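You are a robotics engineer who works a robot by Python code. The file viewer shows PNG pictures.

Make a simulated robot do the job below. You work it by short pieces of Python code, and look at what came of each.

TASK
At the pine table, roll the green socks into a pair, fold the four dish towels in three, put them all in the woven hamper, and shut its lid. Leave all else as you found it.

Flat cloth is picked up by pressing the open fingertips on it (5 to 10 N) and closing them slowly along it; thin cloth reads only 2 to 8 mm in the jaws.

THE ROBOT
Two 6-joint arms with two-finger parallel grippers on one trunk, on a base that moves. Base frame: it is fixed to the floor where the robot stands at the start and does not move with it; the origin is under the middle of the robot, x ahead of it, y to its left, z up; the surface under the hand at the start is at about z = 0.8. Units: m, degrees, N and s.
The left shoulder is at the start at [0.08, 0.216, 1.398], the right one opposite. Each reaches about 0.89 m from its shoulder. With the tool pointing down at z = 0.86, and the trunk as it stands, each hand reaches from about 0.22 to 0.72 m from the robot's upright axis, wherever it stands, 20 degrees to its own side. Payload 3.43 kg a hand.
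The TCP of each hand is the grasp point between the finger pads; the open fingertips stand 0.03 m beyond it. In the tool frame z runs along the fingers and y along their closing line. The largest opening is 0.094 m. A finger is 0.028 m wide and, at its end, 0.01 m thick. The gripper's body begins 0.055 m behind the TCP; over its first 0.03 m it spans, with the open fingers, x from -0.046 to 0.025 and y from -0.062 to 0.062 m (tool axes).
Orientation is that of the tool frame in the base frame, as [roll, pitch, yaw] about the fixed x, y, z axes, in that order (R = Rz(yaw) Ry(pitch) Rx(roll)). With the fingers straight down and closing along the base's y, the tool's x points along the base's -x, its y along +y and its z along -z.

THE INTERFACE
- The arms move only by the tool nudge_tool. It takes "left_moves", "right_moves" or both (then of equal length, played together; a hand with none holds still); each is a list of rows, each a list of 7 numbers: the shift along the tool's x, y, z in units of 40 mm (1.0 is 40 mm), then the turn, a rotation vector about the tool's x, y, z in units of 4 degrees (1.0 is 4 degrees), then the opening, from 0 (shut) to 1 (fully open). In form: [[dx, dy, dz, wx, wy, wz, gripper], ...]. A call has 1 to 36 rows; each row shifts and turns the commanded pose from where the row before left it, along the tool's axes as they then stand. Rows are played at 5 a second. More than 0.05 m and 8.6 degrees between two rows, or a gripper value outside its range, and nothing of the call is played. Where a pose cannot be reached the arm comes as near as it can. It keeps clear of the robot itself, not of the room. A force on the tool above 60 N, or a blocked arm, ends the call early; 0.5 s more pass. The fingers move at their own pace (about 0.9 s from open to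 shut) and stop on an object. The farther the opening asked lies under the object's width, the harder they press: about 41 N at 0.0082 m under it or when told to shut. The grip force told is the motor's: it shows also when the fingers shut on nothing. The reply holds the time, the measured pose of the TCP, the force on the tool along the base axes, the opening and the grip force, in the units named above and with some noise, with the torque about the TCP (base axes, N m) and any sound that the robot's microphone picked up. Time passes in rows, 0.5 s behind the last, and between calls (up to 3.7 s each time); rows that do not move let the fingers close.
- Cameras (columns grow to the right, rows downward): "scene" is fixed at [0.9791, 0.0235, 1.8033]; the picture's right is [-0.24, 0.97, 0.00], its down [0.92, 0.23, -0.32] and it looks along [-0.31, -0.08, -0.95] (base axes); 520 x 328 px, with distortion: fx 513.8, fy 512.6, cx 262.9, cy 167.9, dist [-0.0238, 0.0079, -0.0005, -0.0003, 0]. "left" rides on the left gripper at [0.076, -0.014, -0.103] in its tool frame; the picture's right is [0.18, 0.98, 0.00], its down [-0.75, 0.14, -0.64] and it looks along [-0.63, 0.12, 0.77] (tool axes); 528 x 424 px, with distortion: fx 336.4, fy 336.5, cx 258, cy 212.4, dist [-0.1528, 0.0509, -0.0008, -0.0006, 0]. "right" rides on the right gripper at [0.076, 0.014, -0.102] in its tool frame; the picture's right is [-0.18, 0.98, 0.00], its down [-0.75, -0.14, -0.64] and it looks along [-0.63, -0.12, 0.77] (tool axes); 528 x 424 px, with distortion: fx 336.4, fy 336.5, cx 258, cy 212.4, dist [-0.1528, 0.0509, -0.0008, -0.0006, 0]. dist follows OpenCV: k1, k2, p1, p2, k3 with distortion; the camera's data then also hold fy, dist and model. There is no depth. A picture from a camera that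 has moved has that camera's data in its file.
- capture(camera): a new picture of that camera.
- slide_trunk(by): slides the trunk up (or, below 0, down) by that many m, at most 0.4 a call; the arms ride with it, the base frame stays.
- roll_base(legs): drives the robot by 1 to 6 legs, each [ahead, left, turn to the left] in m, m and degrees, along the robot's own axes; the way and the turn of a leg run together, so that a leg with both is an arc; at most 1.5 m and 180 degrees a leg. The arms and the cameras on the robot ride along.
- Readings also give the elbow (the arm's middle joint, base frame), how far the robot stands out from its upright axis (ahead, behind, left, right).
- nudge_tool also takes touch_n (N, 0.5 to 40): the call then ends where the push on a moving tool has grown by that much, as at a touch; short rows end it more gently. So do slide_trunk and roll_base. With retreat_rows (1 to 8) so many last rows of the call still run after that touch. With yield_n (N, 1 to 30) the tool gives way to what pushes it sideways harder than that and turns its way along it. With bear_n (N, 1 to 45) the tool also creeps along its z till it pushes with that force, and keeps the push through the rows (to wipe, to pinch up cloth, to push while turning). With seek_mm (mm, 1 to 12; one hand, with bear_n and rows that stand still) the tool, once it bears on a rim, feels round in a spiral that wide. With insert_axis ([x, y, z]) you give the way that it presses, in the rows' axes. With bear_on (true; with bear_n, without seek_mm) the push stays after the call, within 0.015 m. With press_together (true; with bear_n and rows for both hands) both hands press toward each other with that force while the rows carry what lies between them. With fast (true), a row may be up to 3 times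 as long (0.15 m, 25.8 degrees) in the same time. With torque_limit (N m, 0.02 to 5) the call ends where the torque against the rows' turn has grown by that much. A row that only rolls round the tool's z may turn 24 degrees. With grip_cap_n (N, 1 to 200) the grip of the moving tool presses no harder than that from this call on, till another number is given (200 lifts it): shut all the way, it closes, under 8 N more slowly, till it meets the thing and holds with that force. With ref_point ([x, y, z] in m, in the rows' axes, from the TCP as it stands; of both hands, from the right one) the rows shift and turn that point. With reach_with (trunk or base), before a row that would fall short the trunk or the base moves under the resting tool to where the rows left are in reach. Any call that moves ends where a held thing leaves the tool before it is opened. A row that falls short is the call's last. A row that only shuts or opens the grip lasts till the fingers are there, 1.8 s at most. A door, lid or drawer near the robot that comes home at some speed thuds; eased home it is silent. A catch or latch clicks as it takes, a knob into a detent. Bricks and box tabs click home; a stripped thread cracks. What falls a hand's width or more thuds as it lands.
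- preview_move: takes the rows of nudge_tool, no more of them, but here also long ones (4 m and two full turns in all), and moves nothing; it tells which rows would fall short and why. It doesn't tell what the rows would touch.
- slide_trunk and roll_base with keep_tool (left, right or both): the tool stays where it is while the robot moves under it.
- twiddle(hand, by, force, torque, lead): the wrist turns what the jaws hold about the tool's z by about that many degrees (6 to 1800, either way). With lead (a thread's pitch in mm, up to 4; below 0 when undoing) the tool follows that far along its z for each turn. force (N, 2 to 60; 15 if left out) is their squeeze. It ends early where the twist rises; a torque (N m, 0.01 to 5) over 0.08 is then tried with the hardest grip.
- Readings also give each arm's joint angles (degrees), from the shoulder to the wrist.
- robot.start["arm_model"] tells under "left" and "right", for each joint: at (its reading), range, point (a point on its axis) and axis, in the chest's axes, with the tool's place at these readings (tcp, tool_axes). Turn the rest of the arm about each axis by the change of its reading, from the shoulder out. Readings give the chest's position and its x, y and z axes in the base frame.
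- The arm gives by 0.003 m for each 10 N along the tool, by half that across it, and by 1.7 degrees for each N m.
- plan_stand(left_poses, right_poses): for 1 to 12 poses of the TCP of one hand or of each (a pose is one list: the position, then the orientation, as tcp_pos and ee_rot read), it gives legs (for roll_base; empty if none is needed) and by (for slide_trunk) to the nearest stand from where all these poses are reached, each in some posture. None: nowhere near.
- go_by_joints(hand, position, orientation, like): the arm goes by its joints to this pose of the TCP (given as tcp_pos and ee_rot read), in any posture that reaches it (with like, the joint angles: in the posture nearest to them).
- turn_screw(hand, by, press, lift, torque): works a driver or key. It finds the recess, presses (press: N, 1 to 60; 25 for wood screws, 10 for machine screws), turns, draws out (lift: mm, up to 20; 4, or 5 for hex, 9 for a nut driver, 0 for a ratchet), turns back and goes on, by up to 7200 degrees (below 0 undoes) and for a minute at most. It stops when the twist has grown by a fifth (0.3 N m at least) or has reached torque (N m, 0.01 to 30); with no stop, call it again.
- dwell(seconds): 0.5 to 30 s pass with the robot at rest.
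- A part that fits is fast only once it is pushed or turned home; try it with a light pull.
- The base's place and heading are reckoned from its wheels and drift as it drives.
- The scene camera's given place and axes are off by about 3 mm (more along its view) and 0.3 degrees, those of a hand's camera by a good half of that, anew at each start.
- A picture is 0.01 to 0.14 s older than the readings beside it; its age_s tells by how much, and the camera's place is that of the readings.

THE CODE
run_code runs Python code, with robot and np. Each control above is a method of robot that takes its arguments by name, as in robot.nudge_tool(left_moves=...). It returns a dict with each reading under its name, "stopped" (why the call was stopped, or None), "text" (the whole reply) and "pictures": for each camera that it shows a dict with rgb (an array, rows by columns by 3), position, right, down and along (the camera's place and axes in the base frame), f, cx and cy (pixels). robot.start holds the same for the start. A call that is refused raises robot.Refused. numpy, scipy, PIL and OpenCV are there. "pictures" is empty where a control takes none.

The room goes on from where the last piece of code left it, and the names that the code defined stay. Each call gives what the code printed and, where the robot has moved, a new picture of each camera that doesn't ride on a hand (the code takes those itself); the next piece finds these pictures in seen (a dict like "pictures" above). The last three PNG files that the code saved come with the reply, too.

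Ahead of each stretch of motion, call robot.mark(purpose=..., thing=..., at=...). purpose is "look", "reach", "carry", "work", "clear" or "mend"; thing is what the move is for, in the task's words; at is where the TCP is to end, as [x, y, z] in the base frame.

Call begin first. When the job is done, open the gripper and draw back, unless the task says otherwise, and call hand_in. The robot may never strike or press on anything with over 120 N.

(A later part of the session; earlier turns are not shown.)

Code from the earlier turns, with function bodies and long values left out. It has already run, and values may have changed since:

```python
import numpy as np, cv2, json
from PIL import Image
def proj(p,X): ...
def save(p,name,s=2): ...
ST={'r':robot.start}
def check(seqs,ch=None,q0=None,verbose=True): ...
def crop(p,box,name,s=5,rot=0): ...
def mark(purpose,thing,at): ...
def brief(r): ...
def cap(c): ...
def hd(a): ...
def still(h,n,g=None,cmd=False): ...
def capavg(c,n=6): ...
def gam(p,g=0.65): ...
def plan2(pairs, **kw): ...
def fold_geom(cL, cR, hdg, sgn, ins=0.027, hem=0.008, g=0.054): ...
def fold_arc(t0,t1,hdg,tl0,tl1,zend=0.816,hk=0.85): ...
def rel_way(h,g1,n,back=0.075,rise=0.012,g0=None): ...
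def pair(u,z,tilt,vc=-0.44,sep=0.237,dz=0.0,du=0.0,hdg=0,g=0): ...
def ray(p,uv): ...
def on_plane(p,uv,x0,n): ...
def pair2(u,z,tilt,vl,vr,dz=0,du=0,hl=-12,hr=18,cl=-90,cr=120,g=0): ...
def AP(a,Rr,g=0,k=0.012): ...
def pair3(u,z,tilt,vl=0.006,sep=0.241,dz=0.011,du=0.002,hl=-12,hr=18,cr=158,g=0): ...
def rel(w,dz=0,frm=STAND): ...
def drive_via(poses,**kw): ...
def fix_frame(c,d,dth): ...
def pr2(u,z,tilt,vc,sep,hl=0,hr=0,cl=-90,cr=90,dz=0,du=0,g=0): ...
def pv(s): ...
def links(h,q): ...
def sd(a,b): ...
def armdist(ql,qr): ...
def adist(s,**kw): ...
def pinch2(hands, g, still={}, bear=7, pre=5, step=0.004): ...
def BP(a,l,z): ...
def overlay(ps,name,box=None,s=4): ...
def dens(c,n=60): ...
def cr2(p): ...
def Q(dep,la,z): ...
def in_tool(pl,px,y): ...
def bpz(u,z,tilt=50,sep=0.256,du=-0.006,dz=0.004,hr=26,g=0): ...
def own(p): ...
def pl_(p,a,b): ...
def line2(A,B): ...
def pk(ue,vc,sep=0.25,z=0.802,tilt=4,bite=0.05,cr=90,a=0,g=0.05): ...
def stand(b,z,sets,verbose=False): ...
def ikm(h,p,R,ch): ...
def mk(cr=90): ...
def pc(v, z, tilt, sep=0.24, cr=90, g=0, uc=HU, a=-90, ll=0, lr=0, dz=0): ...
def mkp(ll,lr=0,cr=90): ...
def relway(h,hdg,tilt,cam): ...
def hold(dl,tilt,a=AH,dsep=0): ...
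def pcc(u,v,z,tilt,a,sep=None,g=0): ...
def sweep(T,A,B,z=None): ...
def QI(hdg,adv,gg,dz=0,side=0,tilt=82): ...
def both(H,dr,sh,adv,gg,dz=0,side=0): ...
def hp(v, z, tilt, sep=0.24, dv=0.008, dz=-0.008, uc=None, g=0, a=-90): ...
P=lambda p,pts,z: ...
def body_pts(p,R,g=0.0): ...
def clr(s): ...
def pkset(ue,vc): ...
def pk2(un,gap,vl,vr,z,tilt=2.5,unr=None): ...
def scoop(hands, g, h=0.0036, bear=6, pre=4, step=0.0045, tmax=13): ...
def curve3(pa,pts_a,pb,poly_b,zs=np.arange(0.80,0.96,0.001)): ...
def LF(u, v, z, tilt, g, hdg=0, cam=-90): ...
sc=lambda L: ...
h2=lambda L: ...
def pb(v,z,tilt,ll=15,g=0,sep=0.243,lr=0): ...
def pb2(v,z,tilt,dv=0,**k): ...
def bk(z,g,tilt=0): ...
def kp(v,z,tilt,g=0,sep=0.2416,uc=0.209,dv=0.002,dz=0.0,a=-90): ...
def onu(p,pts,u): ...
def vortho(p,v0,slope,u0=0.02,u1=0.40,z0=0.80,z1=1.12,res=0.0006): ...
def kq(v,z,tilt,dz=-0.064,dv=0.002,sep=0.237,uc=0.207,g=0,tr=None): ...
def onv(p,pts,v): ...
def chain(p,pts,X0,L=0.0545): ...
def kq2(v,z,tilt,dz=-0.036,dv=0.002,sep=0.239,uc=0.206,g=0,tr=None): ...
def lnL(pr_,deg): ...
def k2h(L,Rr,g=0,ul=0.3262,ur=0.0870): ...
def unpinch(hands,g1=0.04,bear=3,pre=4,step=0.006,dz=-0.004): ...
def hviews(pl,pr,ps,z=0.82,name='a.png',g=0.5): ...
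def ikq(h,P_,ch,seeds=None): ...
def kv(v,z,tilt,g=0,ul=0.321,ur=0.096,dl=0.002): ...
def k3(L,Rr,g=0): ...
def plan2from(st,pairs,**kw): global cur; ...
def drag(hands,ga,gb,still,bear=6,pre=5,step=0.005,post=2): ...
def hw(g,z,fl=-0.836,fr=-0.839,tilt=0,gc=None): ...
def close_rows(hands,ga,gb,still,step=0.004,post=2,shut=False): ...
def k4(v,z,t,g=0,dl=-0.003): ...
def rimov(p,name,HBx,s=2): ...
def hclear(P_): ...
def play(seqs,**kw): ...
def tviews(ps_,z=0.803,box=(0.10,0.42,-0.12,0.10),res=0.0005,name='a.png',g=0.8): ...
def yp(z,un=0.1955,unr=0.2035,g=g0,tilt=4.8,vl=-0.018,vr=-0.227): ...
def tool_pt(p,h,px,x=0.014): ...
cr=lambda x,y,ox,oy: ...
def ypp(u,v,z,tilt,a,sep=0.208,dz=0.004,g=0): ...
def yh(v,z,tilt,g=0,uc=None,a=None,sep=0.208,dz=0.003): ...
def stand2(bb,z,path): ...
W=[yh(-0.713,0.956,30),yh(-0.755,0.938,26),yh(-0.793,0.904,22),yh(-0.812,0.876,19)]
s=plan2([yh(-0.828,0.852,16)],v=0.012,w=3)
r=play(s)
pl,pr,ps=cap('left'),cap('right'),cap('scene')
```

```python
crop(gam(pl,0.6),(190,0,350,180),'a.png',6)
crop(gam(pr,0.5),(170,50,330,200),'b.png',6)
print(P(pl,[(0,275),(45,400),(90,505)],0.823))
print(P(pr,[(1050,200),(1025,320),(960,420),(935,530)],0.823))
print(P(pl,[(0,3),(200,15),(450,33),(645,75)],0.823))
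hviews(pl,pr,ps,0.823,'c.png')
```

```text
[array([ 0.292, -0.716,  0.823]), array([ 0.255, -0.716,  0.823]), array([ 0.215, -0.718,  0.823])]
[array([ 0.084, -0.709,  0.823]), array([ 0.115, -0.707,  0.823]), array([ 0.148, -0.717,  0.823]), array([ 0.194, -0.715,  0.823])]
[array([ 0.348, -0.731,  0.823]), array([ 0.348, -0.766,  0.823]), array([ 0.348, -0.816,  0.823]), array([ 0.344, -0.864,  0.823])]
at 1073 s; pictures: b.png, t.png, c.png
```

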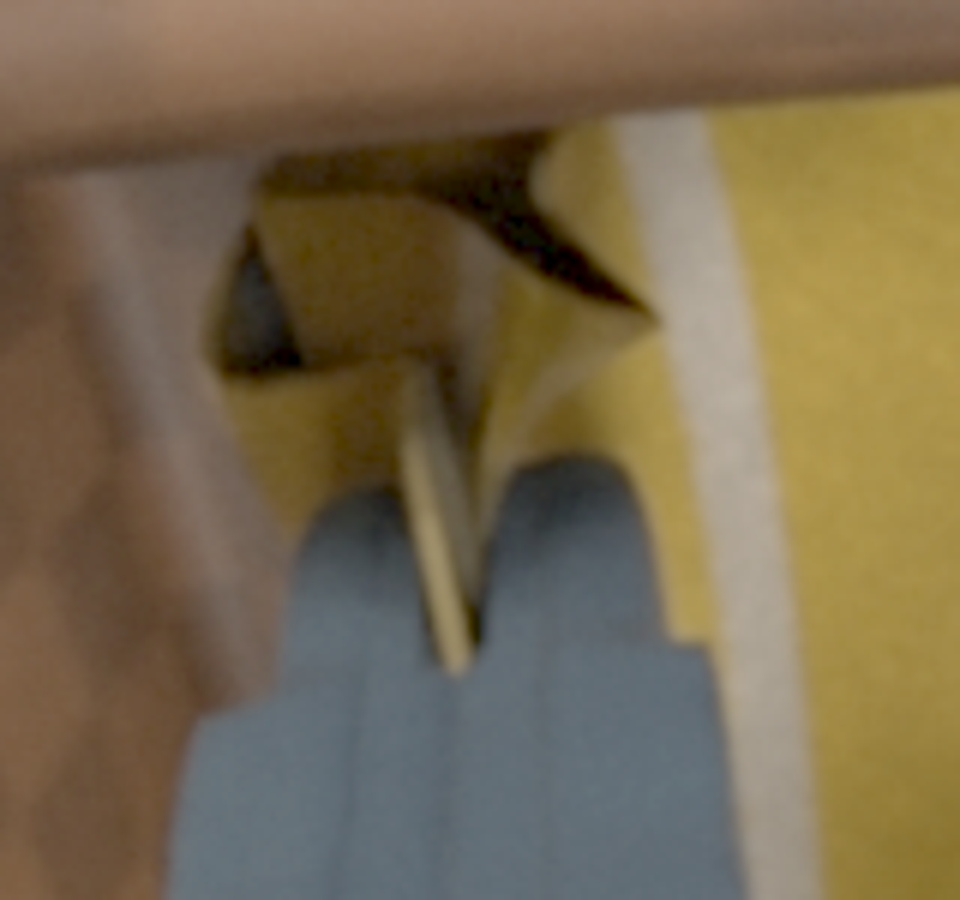

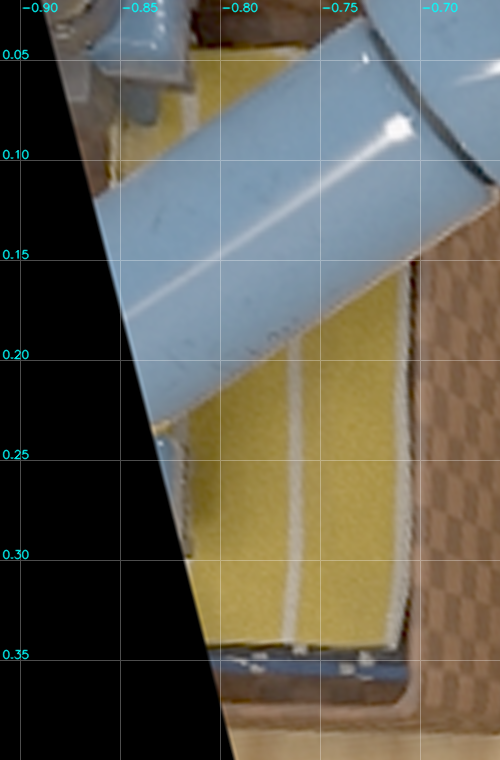

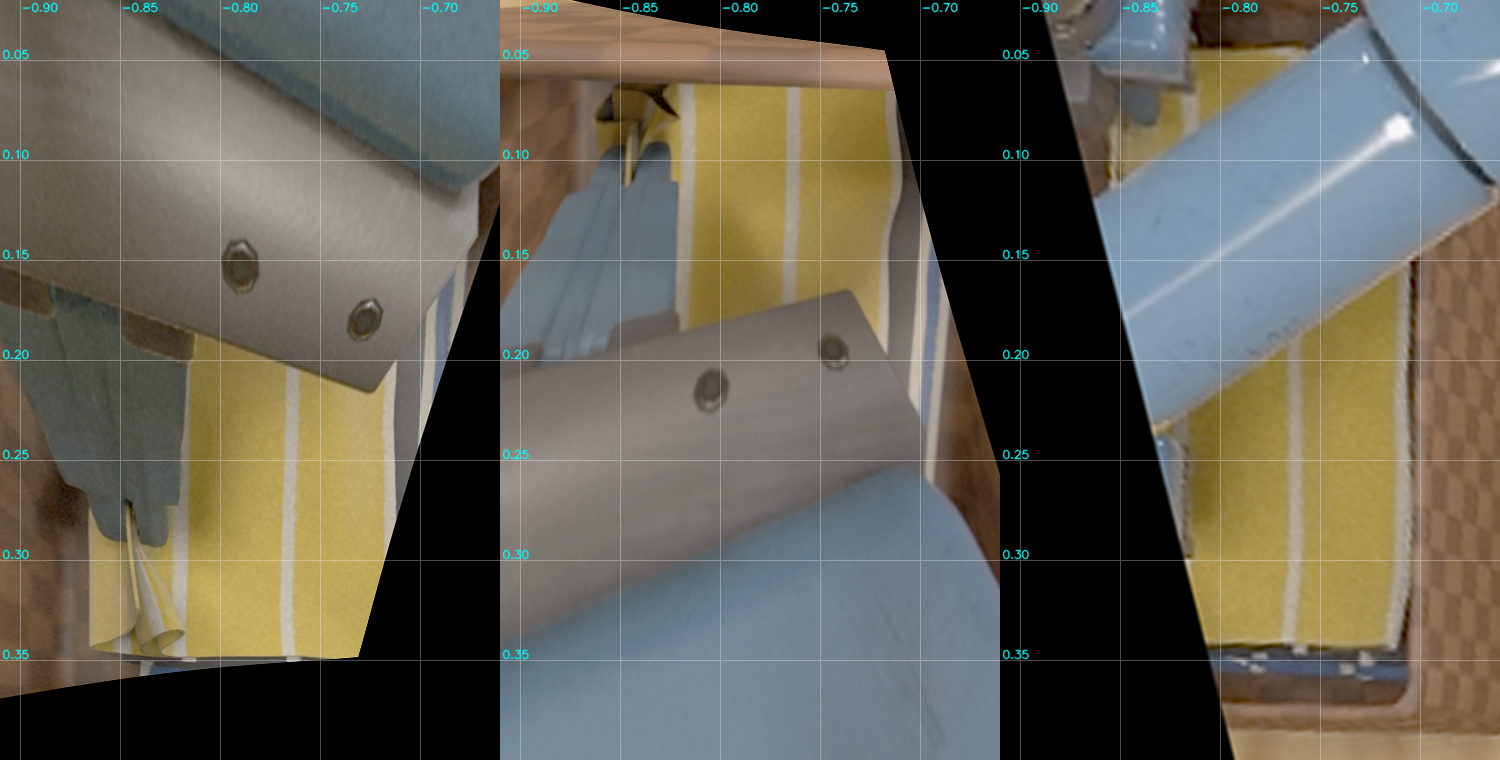

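```python
plh=capavg('left') if 'capavg' in globals() else pl
def profile(p,u,v0,v1,z0,z1,res=0.0001,name='a.png',g=0.6,grid=0.01):
    vs=np.arange(v0,v1,res); zs=np.arange(z1,z0,-res); V,Z=np.meshgrid(vs,zs)
    pts=np.c_[np.full(V.size,u),V.ravel(),Z.ravel()]
    px=np.array(proj(p,pts)).reshape(V.shape+(2,)).astype(np.float32)
    im=cv2.remap(gam(p,g)['rgb'],px[...,0],px[...,1],cv2.INTER_CUBIC).copy()
    for v in np.arange(np.ceil(v0/grid)*grid,v1,grid):
        x=int((v-v0)/res); cv2.line(im,(x,0),(x,8),(0,255,255),1); cv2.putText(im,'%.2f'%v,(x+2,20),0,0.4,(0,255,255))
        for z in np.arange(np.ceil(z0/grid)*grid,z1,grid): cv2.circle(im,(x,int((z1-z)/res)),2,(0,255,255),-1)
    for z in np.arange(np.ceil(z0/grid)*grid,z1,grid): cv2.putText(im,'%.2f'%z,(2,int((z1-z)/res)-3),0,0.4,(0,255,255))
    Image.fromarray(im).save(name)
profile(plh,0.348,-0.90,-0.78,0.80,0.89)
```

```text
at 1073 s; pictures: a.png
```

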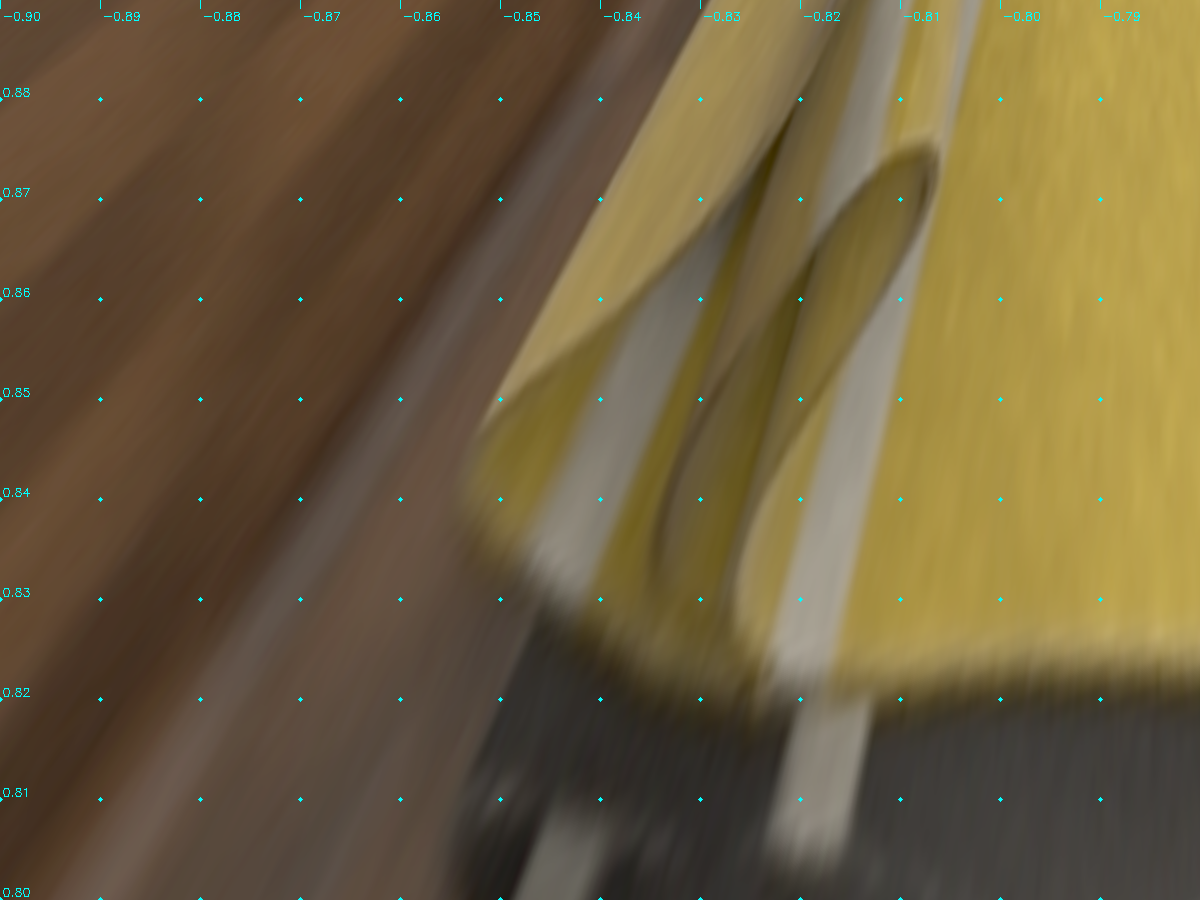

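```python
for t in [yh(-0.848,0.847,18),yh(-0.852,0.845,19)]:
    s=plan2([t],v=0.01,w=3); print(clr(s))
s=plan2([yh(-0.848,0.847,18)],v=0.01,w=3); check(s)
r=play(s)
pl,pr,ps=cap('left'),cap('right'),cap('scene')
save(gam(pl,0.6),'l.png');save(gam(pr,0.6),'r.png');hviews(pl,pr,ps,0.823,'t.png')
```

```text
{'left': 0.02, 'right': 0.021}
{'left': 0.018, 'right': 0.018}
left 4 rows; worst err 0.0000 at 2 qmin [   4.   36.    0.   46.    9.  -75. -126.] qmax [   4.   39.    0.   53.   11.  -71. -126.] end [   4.   39.    0.   46.   11.  -71. -126.]
right 4 rows; worst err 0.0000 at 3 qmin [-33.  32.   0.  57. -16. -85. -27.] qmax [-32.  33.   0.  60. -14. -82. -26.] end [-32.  33.   0.  57. -16. -82. -27.]
t 1074.0 stopped: None
  left [ 0.297  -0.8424  0.8758] z [-0.01 -0.3  -0.95] y [-0.03 -0.95  0.3 ] F [-1.1 -1.8  0.2] gap 0.0029 gf 40.8 q [4, 39, 0, 46, 10, -71, -126]
  right [ 0.0891 -0.8365  0.878 ] z [-0.01 -0.31 -0.95] y [ 0.02  0.95 -0.31] F [-0.7 -0.2 -1.4] gap 0.0029 gf 40.9 q [-32, 33, 0, 57, -16, -82, -27]
  base [ -0.236  -0.332 -60.9  ] chest z 1.391
  | stops so far: 1
at 1074 s; pictures: scene, l.png, r.png, t.png
```

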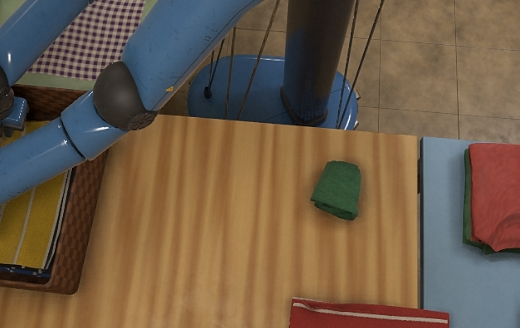

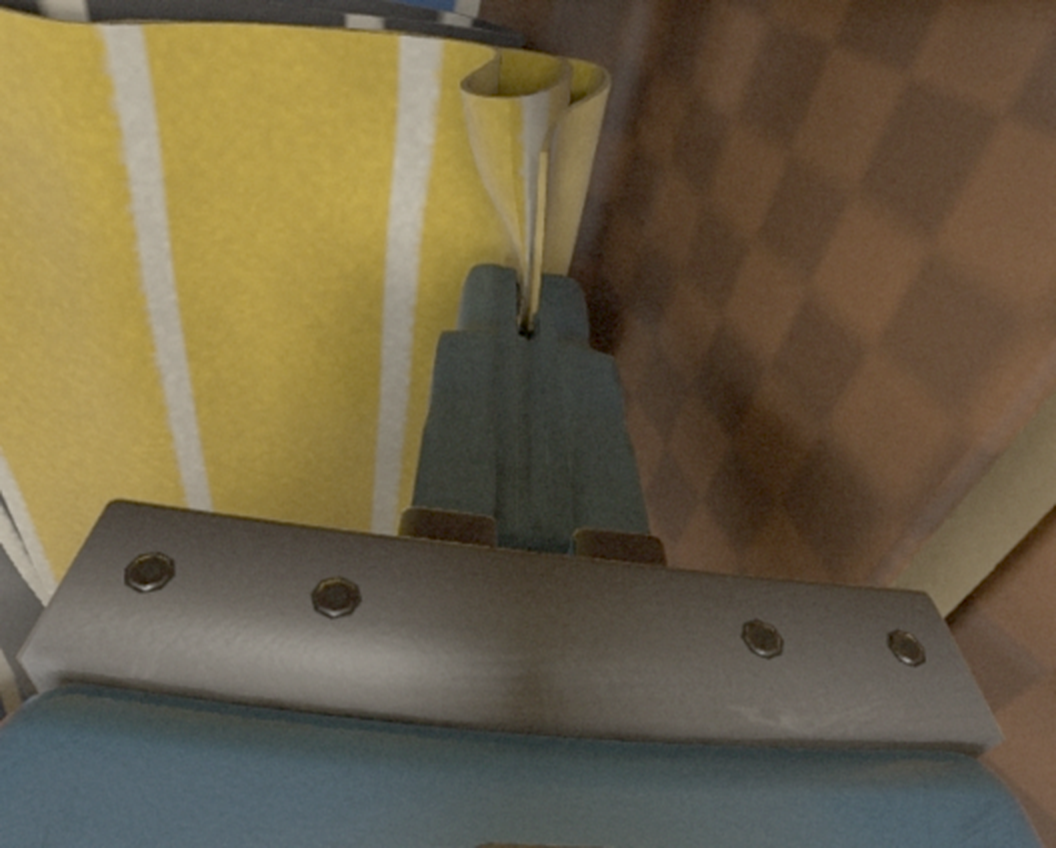

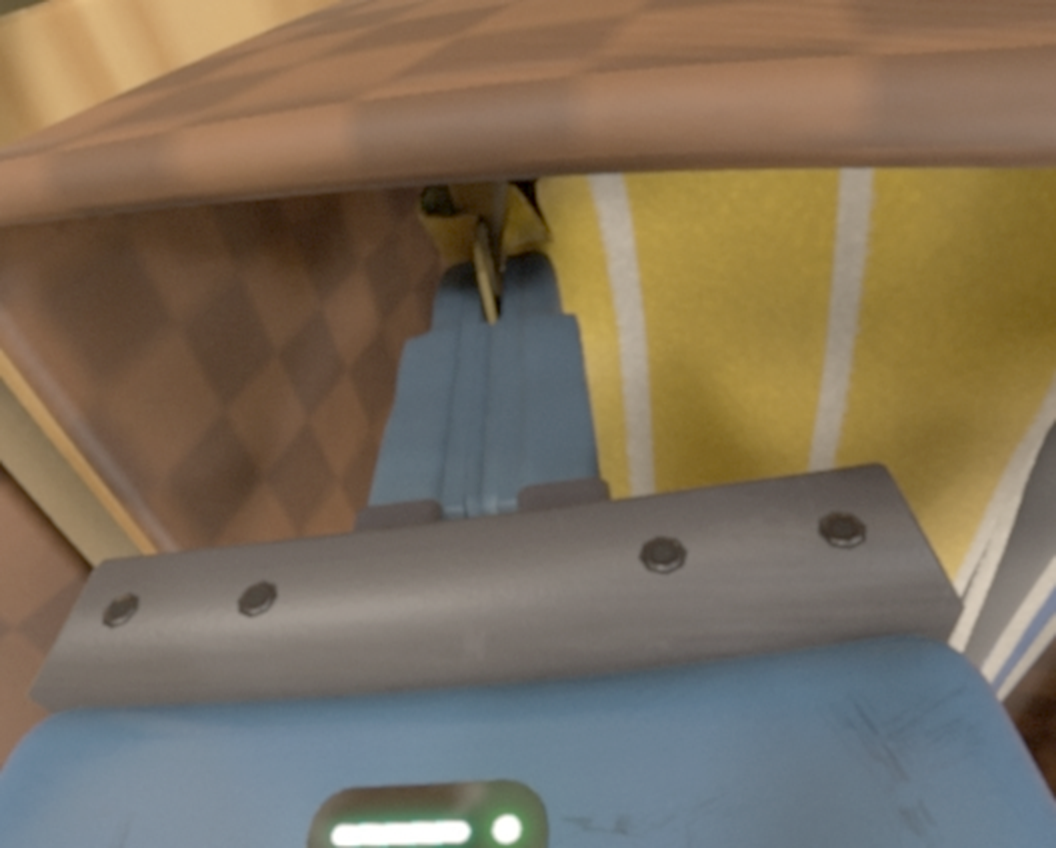

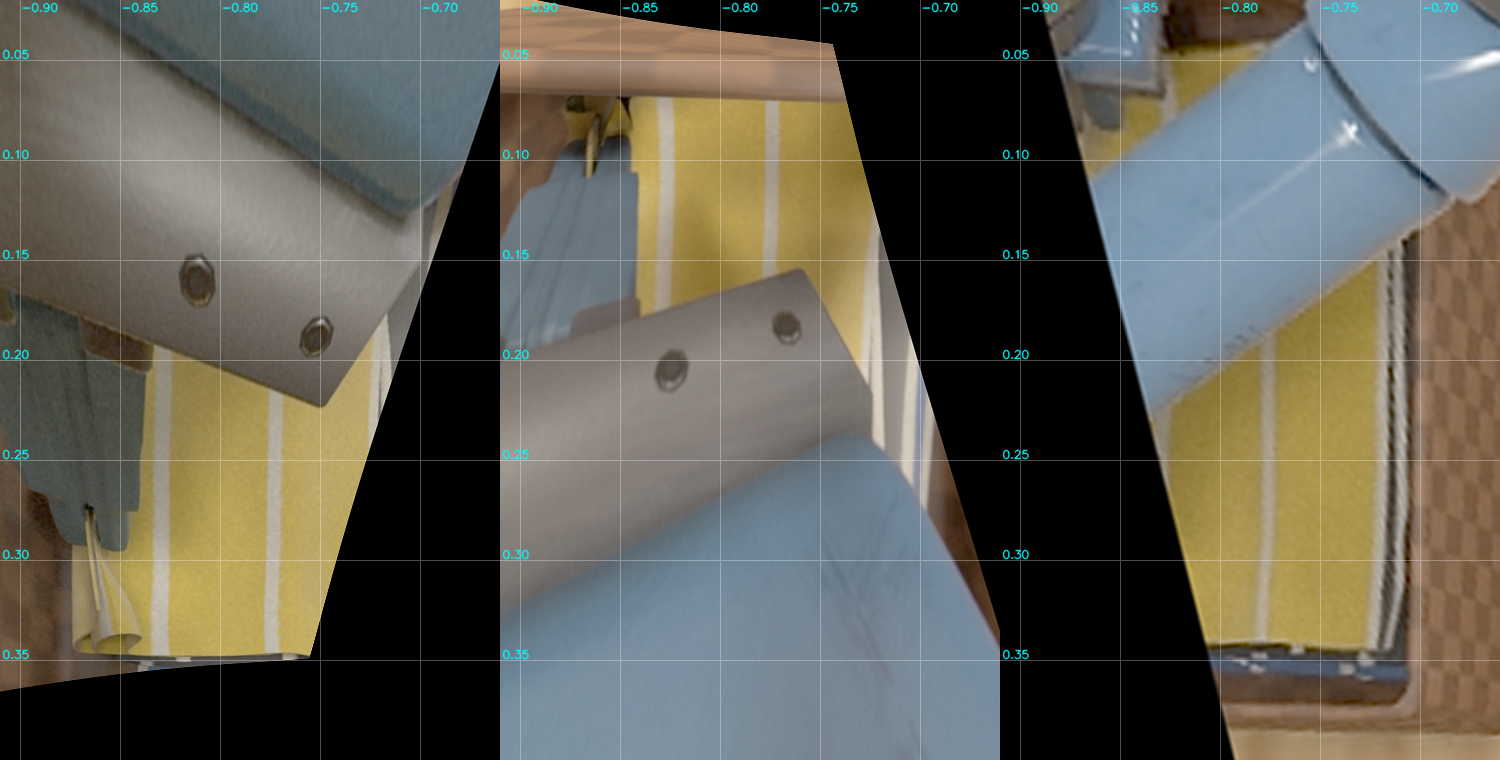

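```python
s1={h:still(h,4,0.010/0.094) for h in ('left','right')}
st=tuple(s1[h][-1] for h in ('left','right'))
s2=plan2from(st,[yh(-0.859,0.858,24,0.010),yh(-0.861,0.872,26,0.010),yh(-0.85,0.895,26,0.010)],v=0.008,w=2.5,rnd=1.0)
s={h:s1[h]+s2[h] for h in s1}
print(clr(s)); check(s)
```

```text
{'left': 0.008, 'right': 0.008}
left 13 rows; worst err 0.0000 at 5 qmin [   4.   33.    0.   46.   11.  -76. -128.] qmax [   6.   39.    0.   64.   16.  -69. -126.] end [   6.   33.    0.   64.   15.  -76. -127.]
right 13 rows; worst err 0.0000 at 0 qmin [-35.  30.   0.  57. -23. -87. -27.] qmax [-32.  33.   0.  68. -16. -81. -25.] end [-35.  30.   0.  68. -23. -87. -26.]
at 1074 s; pictures: none, as the robot has not moved
```

```python
mark('clear','yellow dish towel',s['left'][-1][0])
r=play(s)
pl,pr,ps=cap('left'),cap('right'),cap('scene')
save(gam(pl,0.6),'l.png');save(gam(pr,0.6),'r.png');hviews(pl,pr,ps,0.823,'t.png')
```

```text
t 1077.1 stopped: None
  left [ 0.2974 -0.8392  0.9216] z [-0.01 -0.44 -0.9 ] y [-0.03 -0.9   0.44] F [-1.1 -2.7 -2. ] gap 0.0096 gf 0.1 q [6, 32, 0, 64, 15, -76, -127]
  right [ 0.0895 -0.8342  0.925 ] z [-0.01 -0.44 -0.9 ] y [ 0.03  0.9  -0.44] F [-0.7 -1.1 -4.2] gap 0.0096 gf 0.1 q [-35, 30, 0, 68, -24, -87, -26]
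  base [ -0.236  -0.332 -60.9  ] chest z 1.391
  | stops so far: 1
at 1077 s; pictures: scene, l.png, r.png, t.png
```

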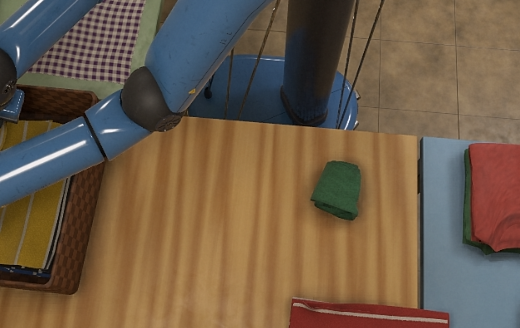

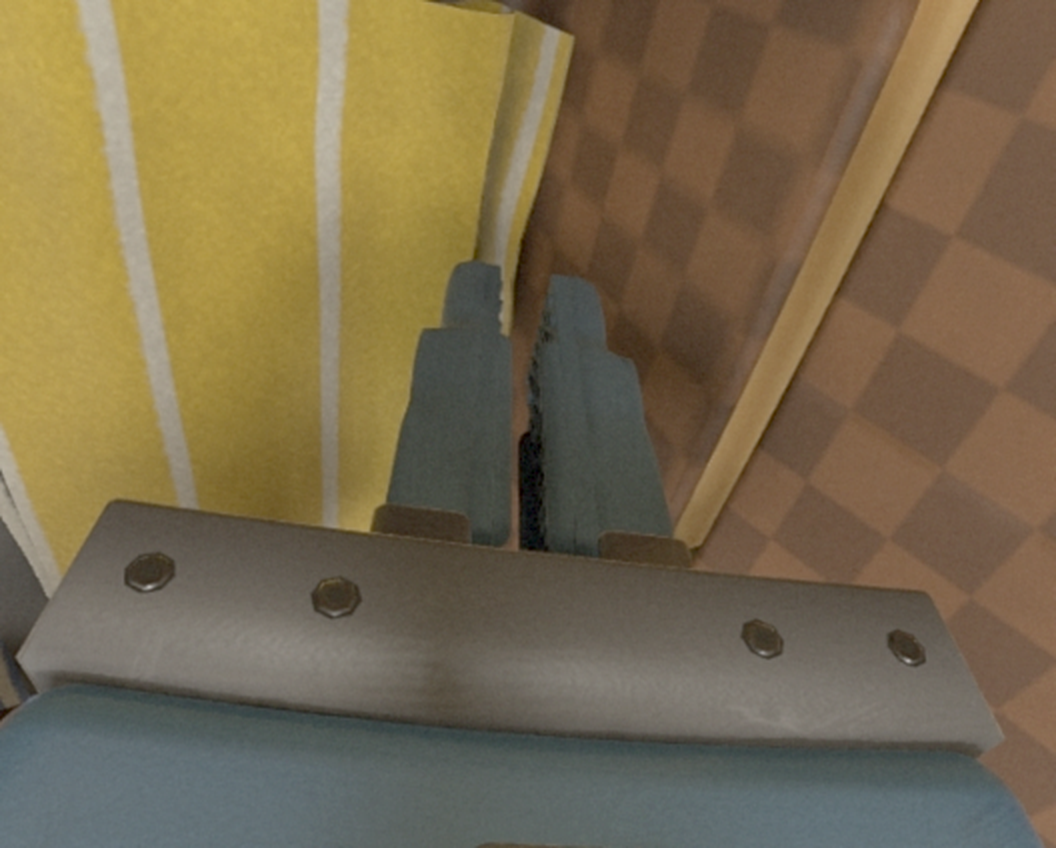

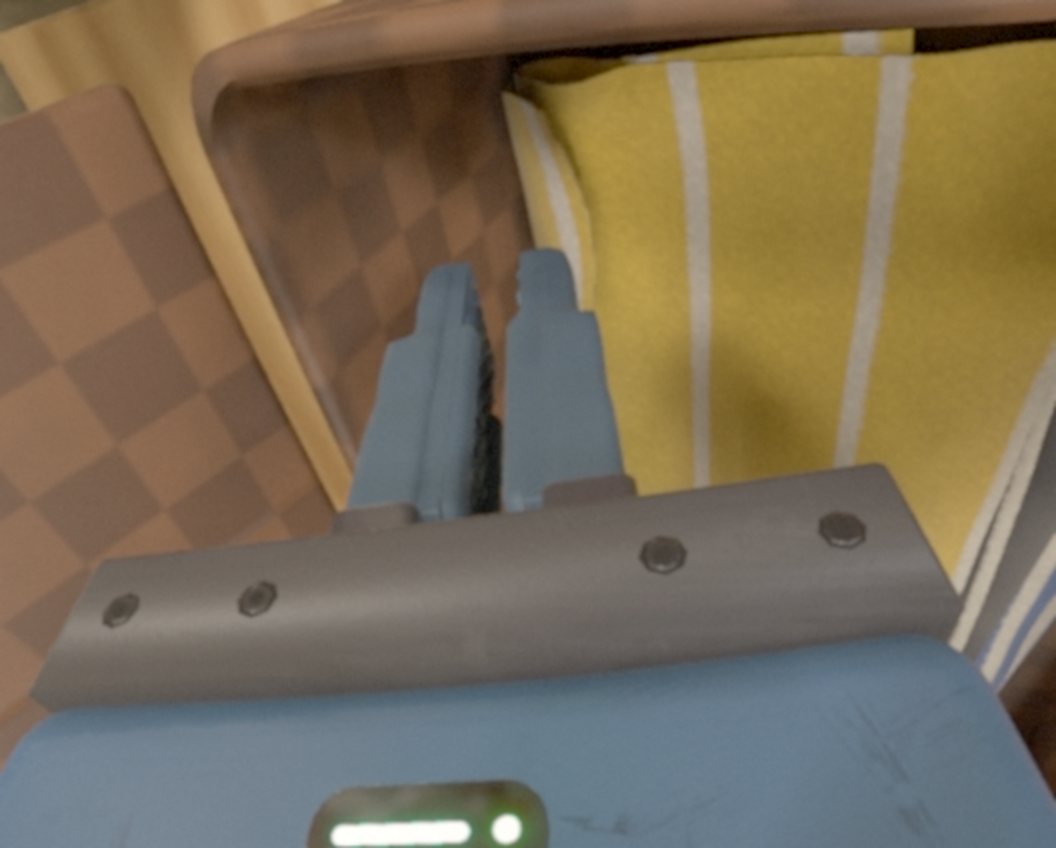

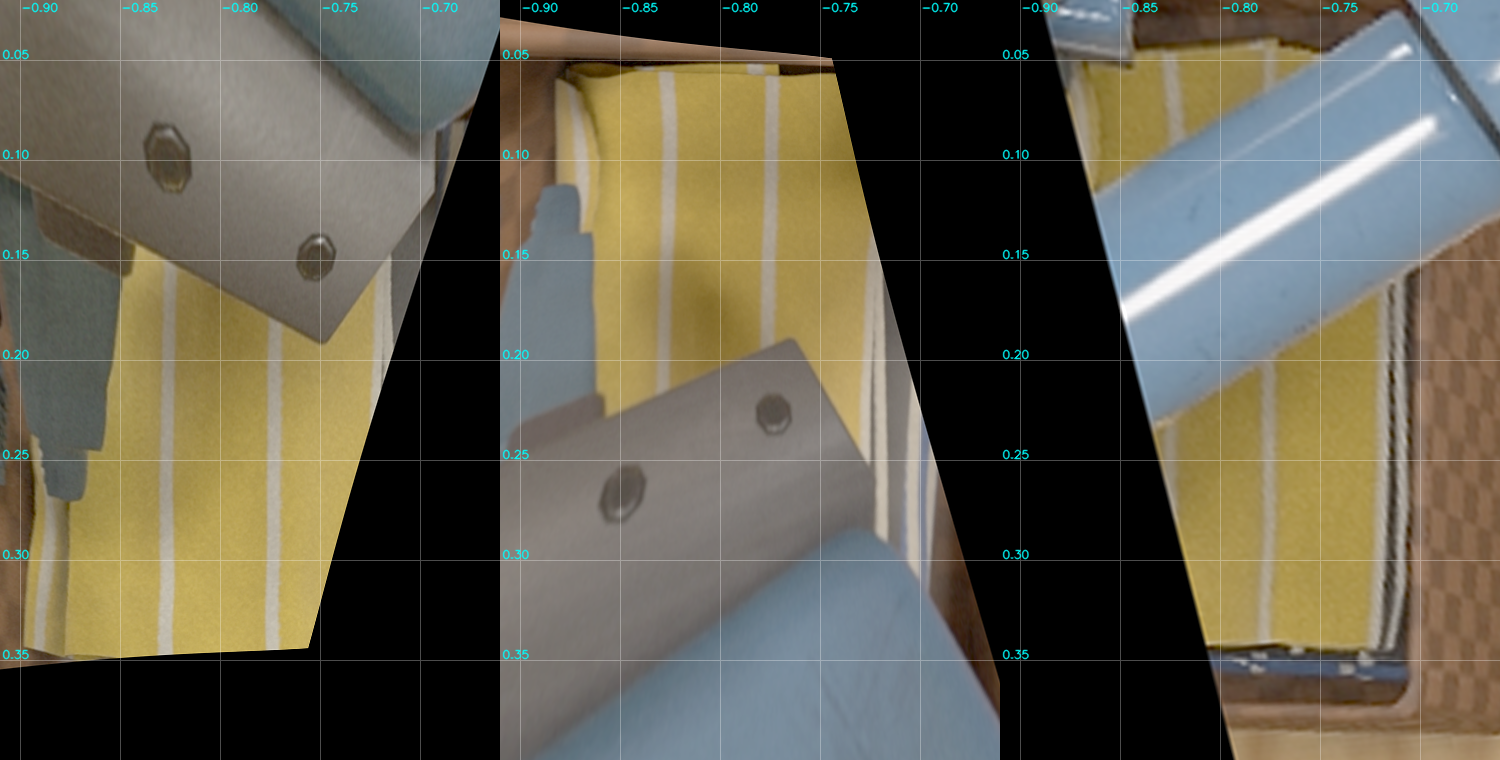

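```python
prh=capavg('right'); plh=capavg('left')
crop(gam(prh,0.5),(235,0,475,170),'a.png',5)
crop(gam(plh,0.6),(180,0,320,170),'b.png',6)
print(P(prh,[(913,30),(862,42),(640,60),(520,72),(505,92),(545,95),(590,220),(680,65),(897,58)],0.823))
```

```text
[array([ 0.052, -0.771,  0.823]), array([ 0.054, -0.782,  0.823]), array([ 0.055, -0.838,  0.823]), array([ 0.054, -0.875,  0.823]), array([ 0.06 , -0.881,  0.823]), array([ 0.062, -0.868,  0.823]), array([ 0.102, -0.86 ,  0.823]), array([ 0.057, -0.827,  0.823]), array([ 0.058, -0.774,  0.823])]
at 1077 s; pictures: a.png, b.png
```

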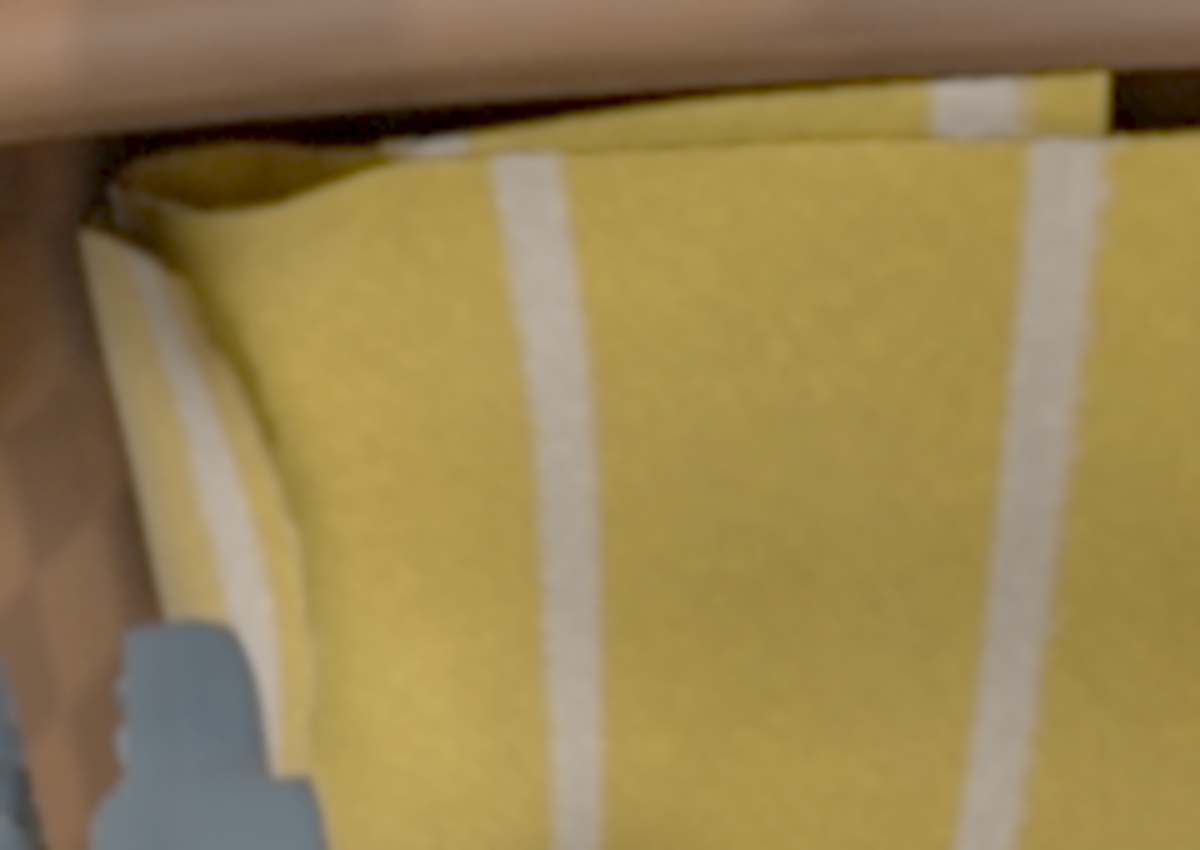

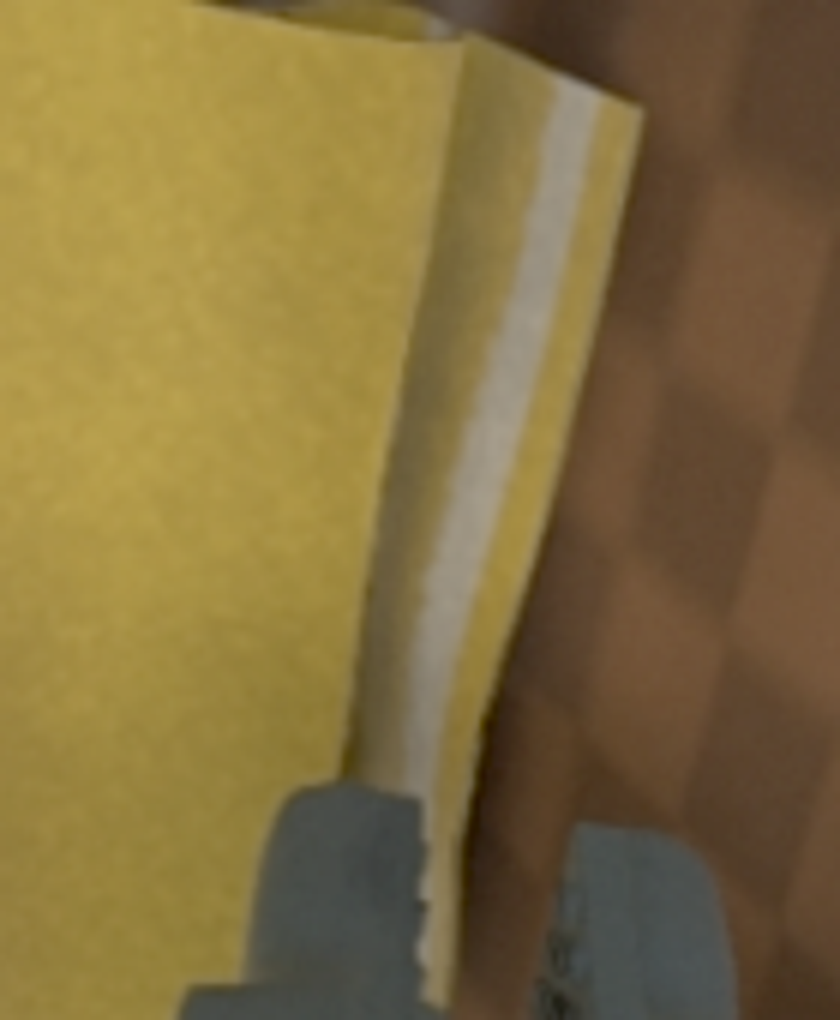

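```python
p0=robot.start['pictures']['scene']
save(p0,'a.png',2)
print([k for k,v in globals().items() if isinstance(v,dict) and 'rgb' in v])
import glob,os
print(sorted(glob.glob('*.png')))
```

```text
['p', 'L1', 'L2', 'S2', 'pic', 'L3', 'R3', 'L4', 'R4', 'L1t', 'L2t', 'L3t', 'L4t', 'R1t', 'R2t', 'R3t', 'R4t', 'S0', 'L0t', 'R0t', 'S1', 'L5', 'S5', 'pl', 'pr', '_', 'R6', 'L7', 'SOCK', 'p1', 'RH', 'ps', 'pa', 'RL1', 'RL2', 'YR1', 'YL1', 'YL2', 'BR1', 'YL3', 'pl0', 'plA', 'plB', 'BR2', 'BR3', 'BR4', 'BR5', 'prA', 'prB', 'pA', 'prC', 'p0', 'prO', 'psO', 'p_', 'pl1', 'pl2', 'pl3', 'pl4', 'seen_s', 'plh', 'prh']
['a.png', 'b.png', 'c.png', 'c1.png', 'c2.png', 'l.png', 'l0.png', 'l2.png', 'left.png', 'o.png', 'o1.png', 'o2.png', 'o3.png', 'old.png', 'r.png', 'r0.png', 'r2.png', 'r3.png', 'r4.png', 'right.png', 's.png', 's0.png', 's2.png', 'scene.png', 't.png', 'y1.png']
at 1077 s; pictures: a.png
```

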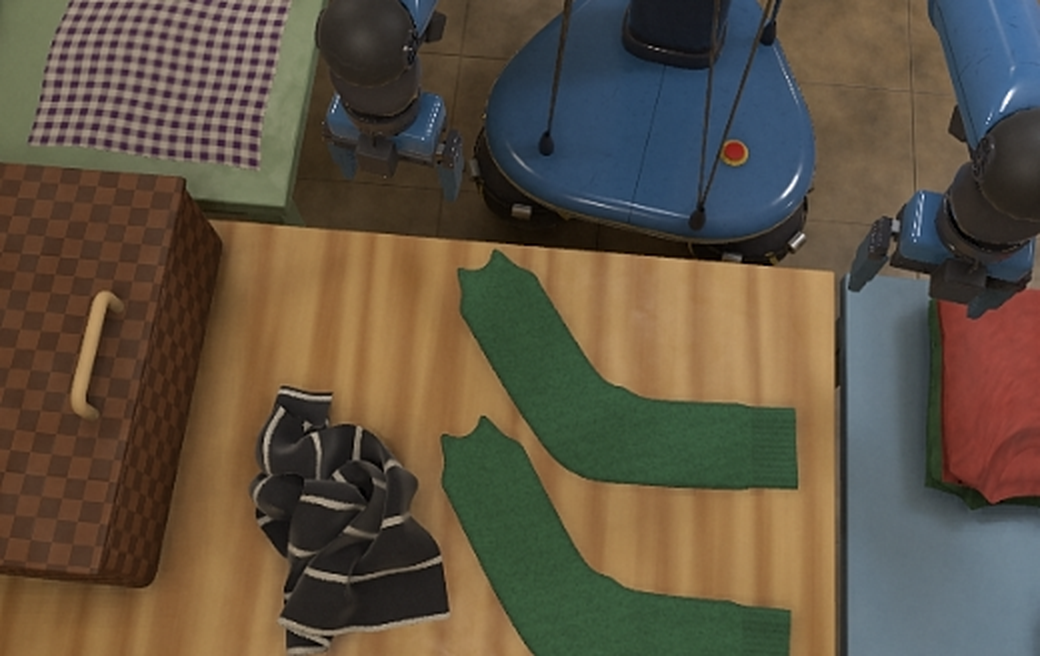

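```python
ims=[np.array(gam(globals()[k],0.8)['rgb']) for k in ['YR1','YL1','YL2','YL3']]
Image.fromarray(np.vstack([np.hstack(ims[:2]),np.hstack(ims[2:])])).save('a.png')
Image.open('y1.png').save('b.png')
```

```text
at 1077 s; pictures: a.png, b.png
```

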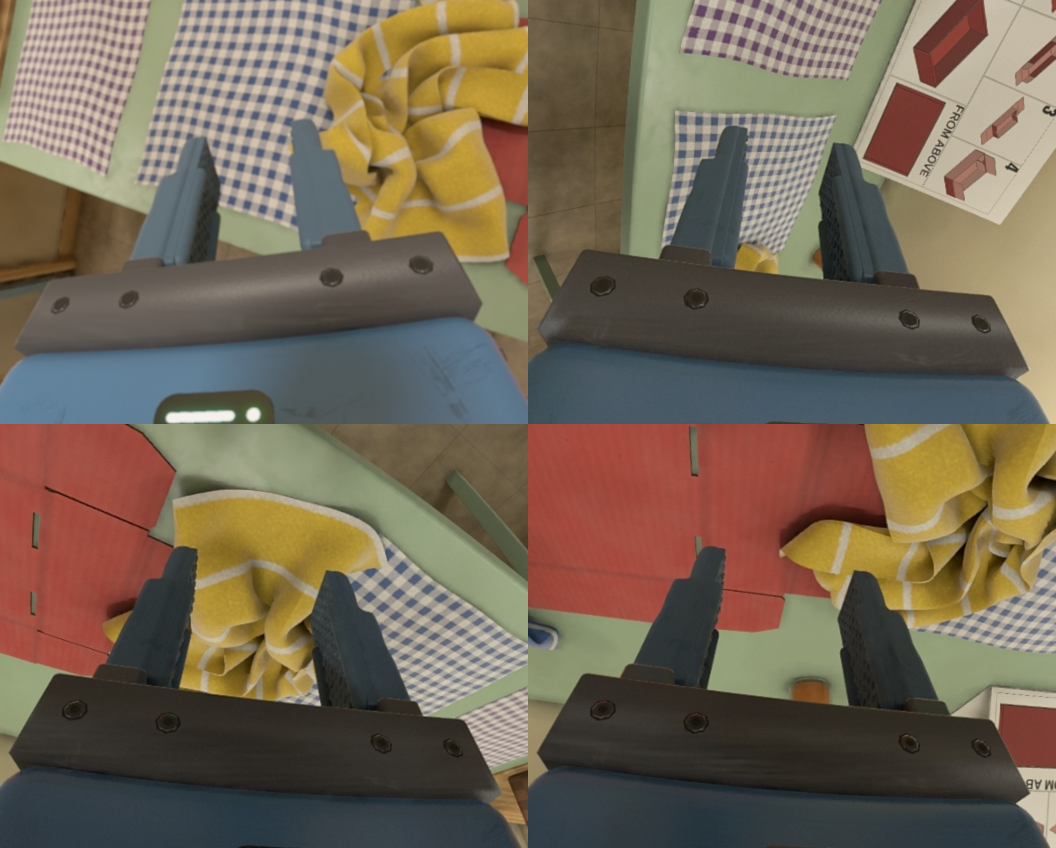

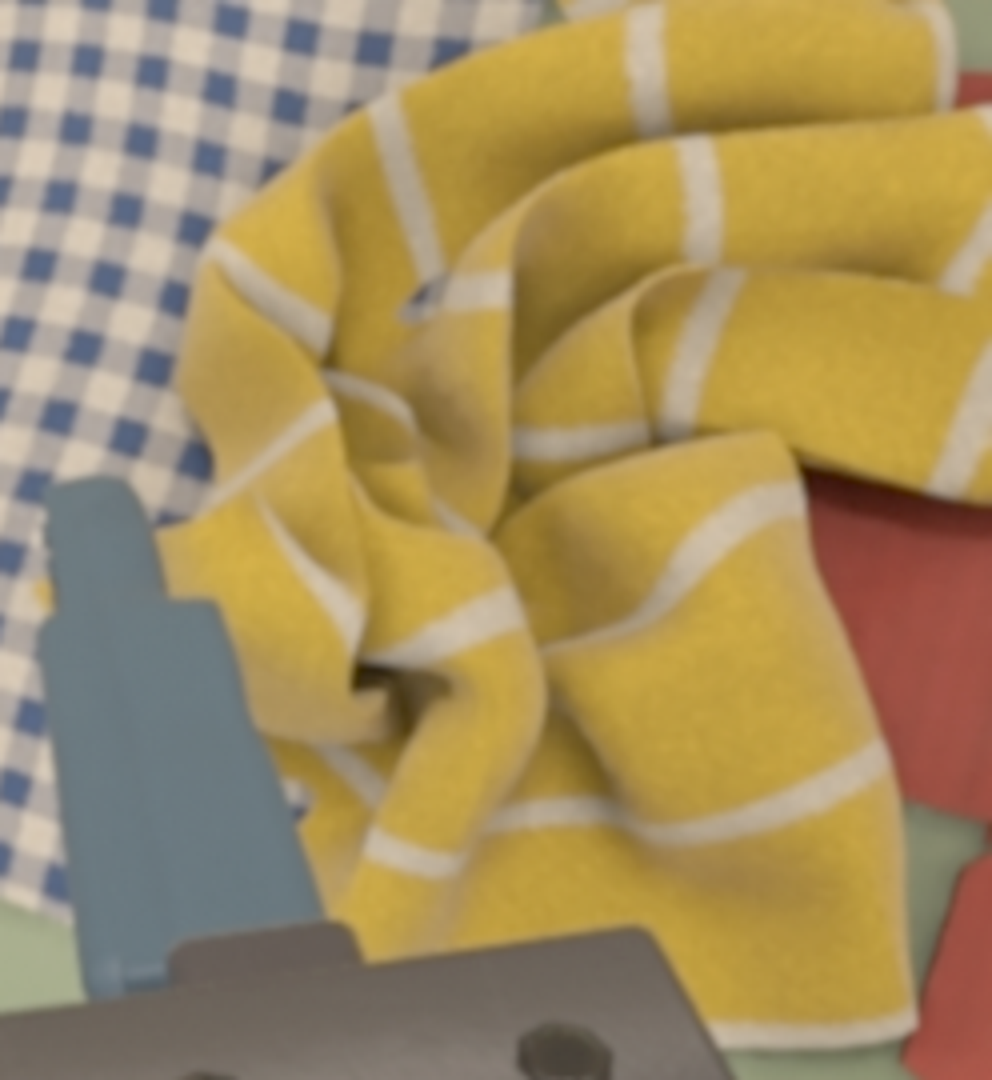

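```python
s=plan2([yh(-0.775,0.905,12,0.02,uc=0.198,sep=0.18)],v=0.02,w=4)
print(clr(s),min(adist(s))); check(s)
mark('clear','yellow dish towel',s['left'][-1][0])
r=play(s)
pl,pr,ps=capavg('left'),capavg('right'),cap('scene')
save(gam(pl,0.6),'l.png');save(gam(pr,0.6),'r.png');hviews(pl,pr,ps,0.823,'t.png')
```

```text
{'left': 0.024, 'right': 0.023} 0.146
left 6 rows; worst err 0.0000 at 3 qmin [   6.   29.    0.   65.    7.  -95. -127.] qmax [   6.   32.    0.   76.   15.  -77. -125.] end [   6.   29.    0.   76.    7.  -95. -125.]
right 6 rows; worst err 0.0000 at 5 qmin [-38.  31.   0.  69. -23. -98. -26.] qmax [-35.  32.   0.  71. -11. -88. -24.] end [-38.  32.   0.  71. -11. -98. -24.]
t 1078.9 stopped: None
  left [ 0.2882 -0.7714  0.9339] z [-0.01 -0.21 -0.98] y [-0.02 -0.98  0.21] F [ 0.2 -3.3 -0.4] gap 0.0194 gf 0.1 q [6, 29, 0, 76, 7, -95, -125]
  right [ 0.1084 -0.7661  0.9368] z [-0.01 -0.21 -0.98] y [ 0.03  0.98 -0.21] F [-0.7 -1.6 -1.3] gap 0.0206 gf 0.2 q [-38, 32, 0, 70, -11, -98, -24]
  base [ -0.236  -0.332 -60.9  ] chest z 1.391
  | stops so far: 1
at 1079 s; pictures: scene, l.png, r.png, t.png
```

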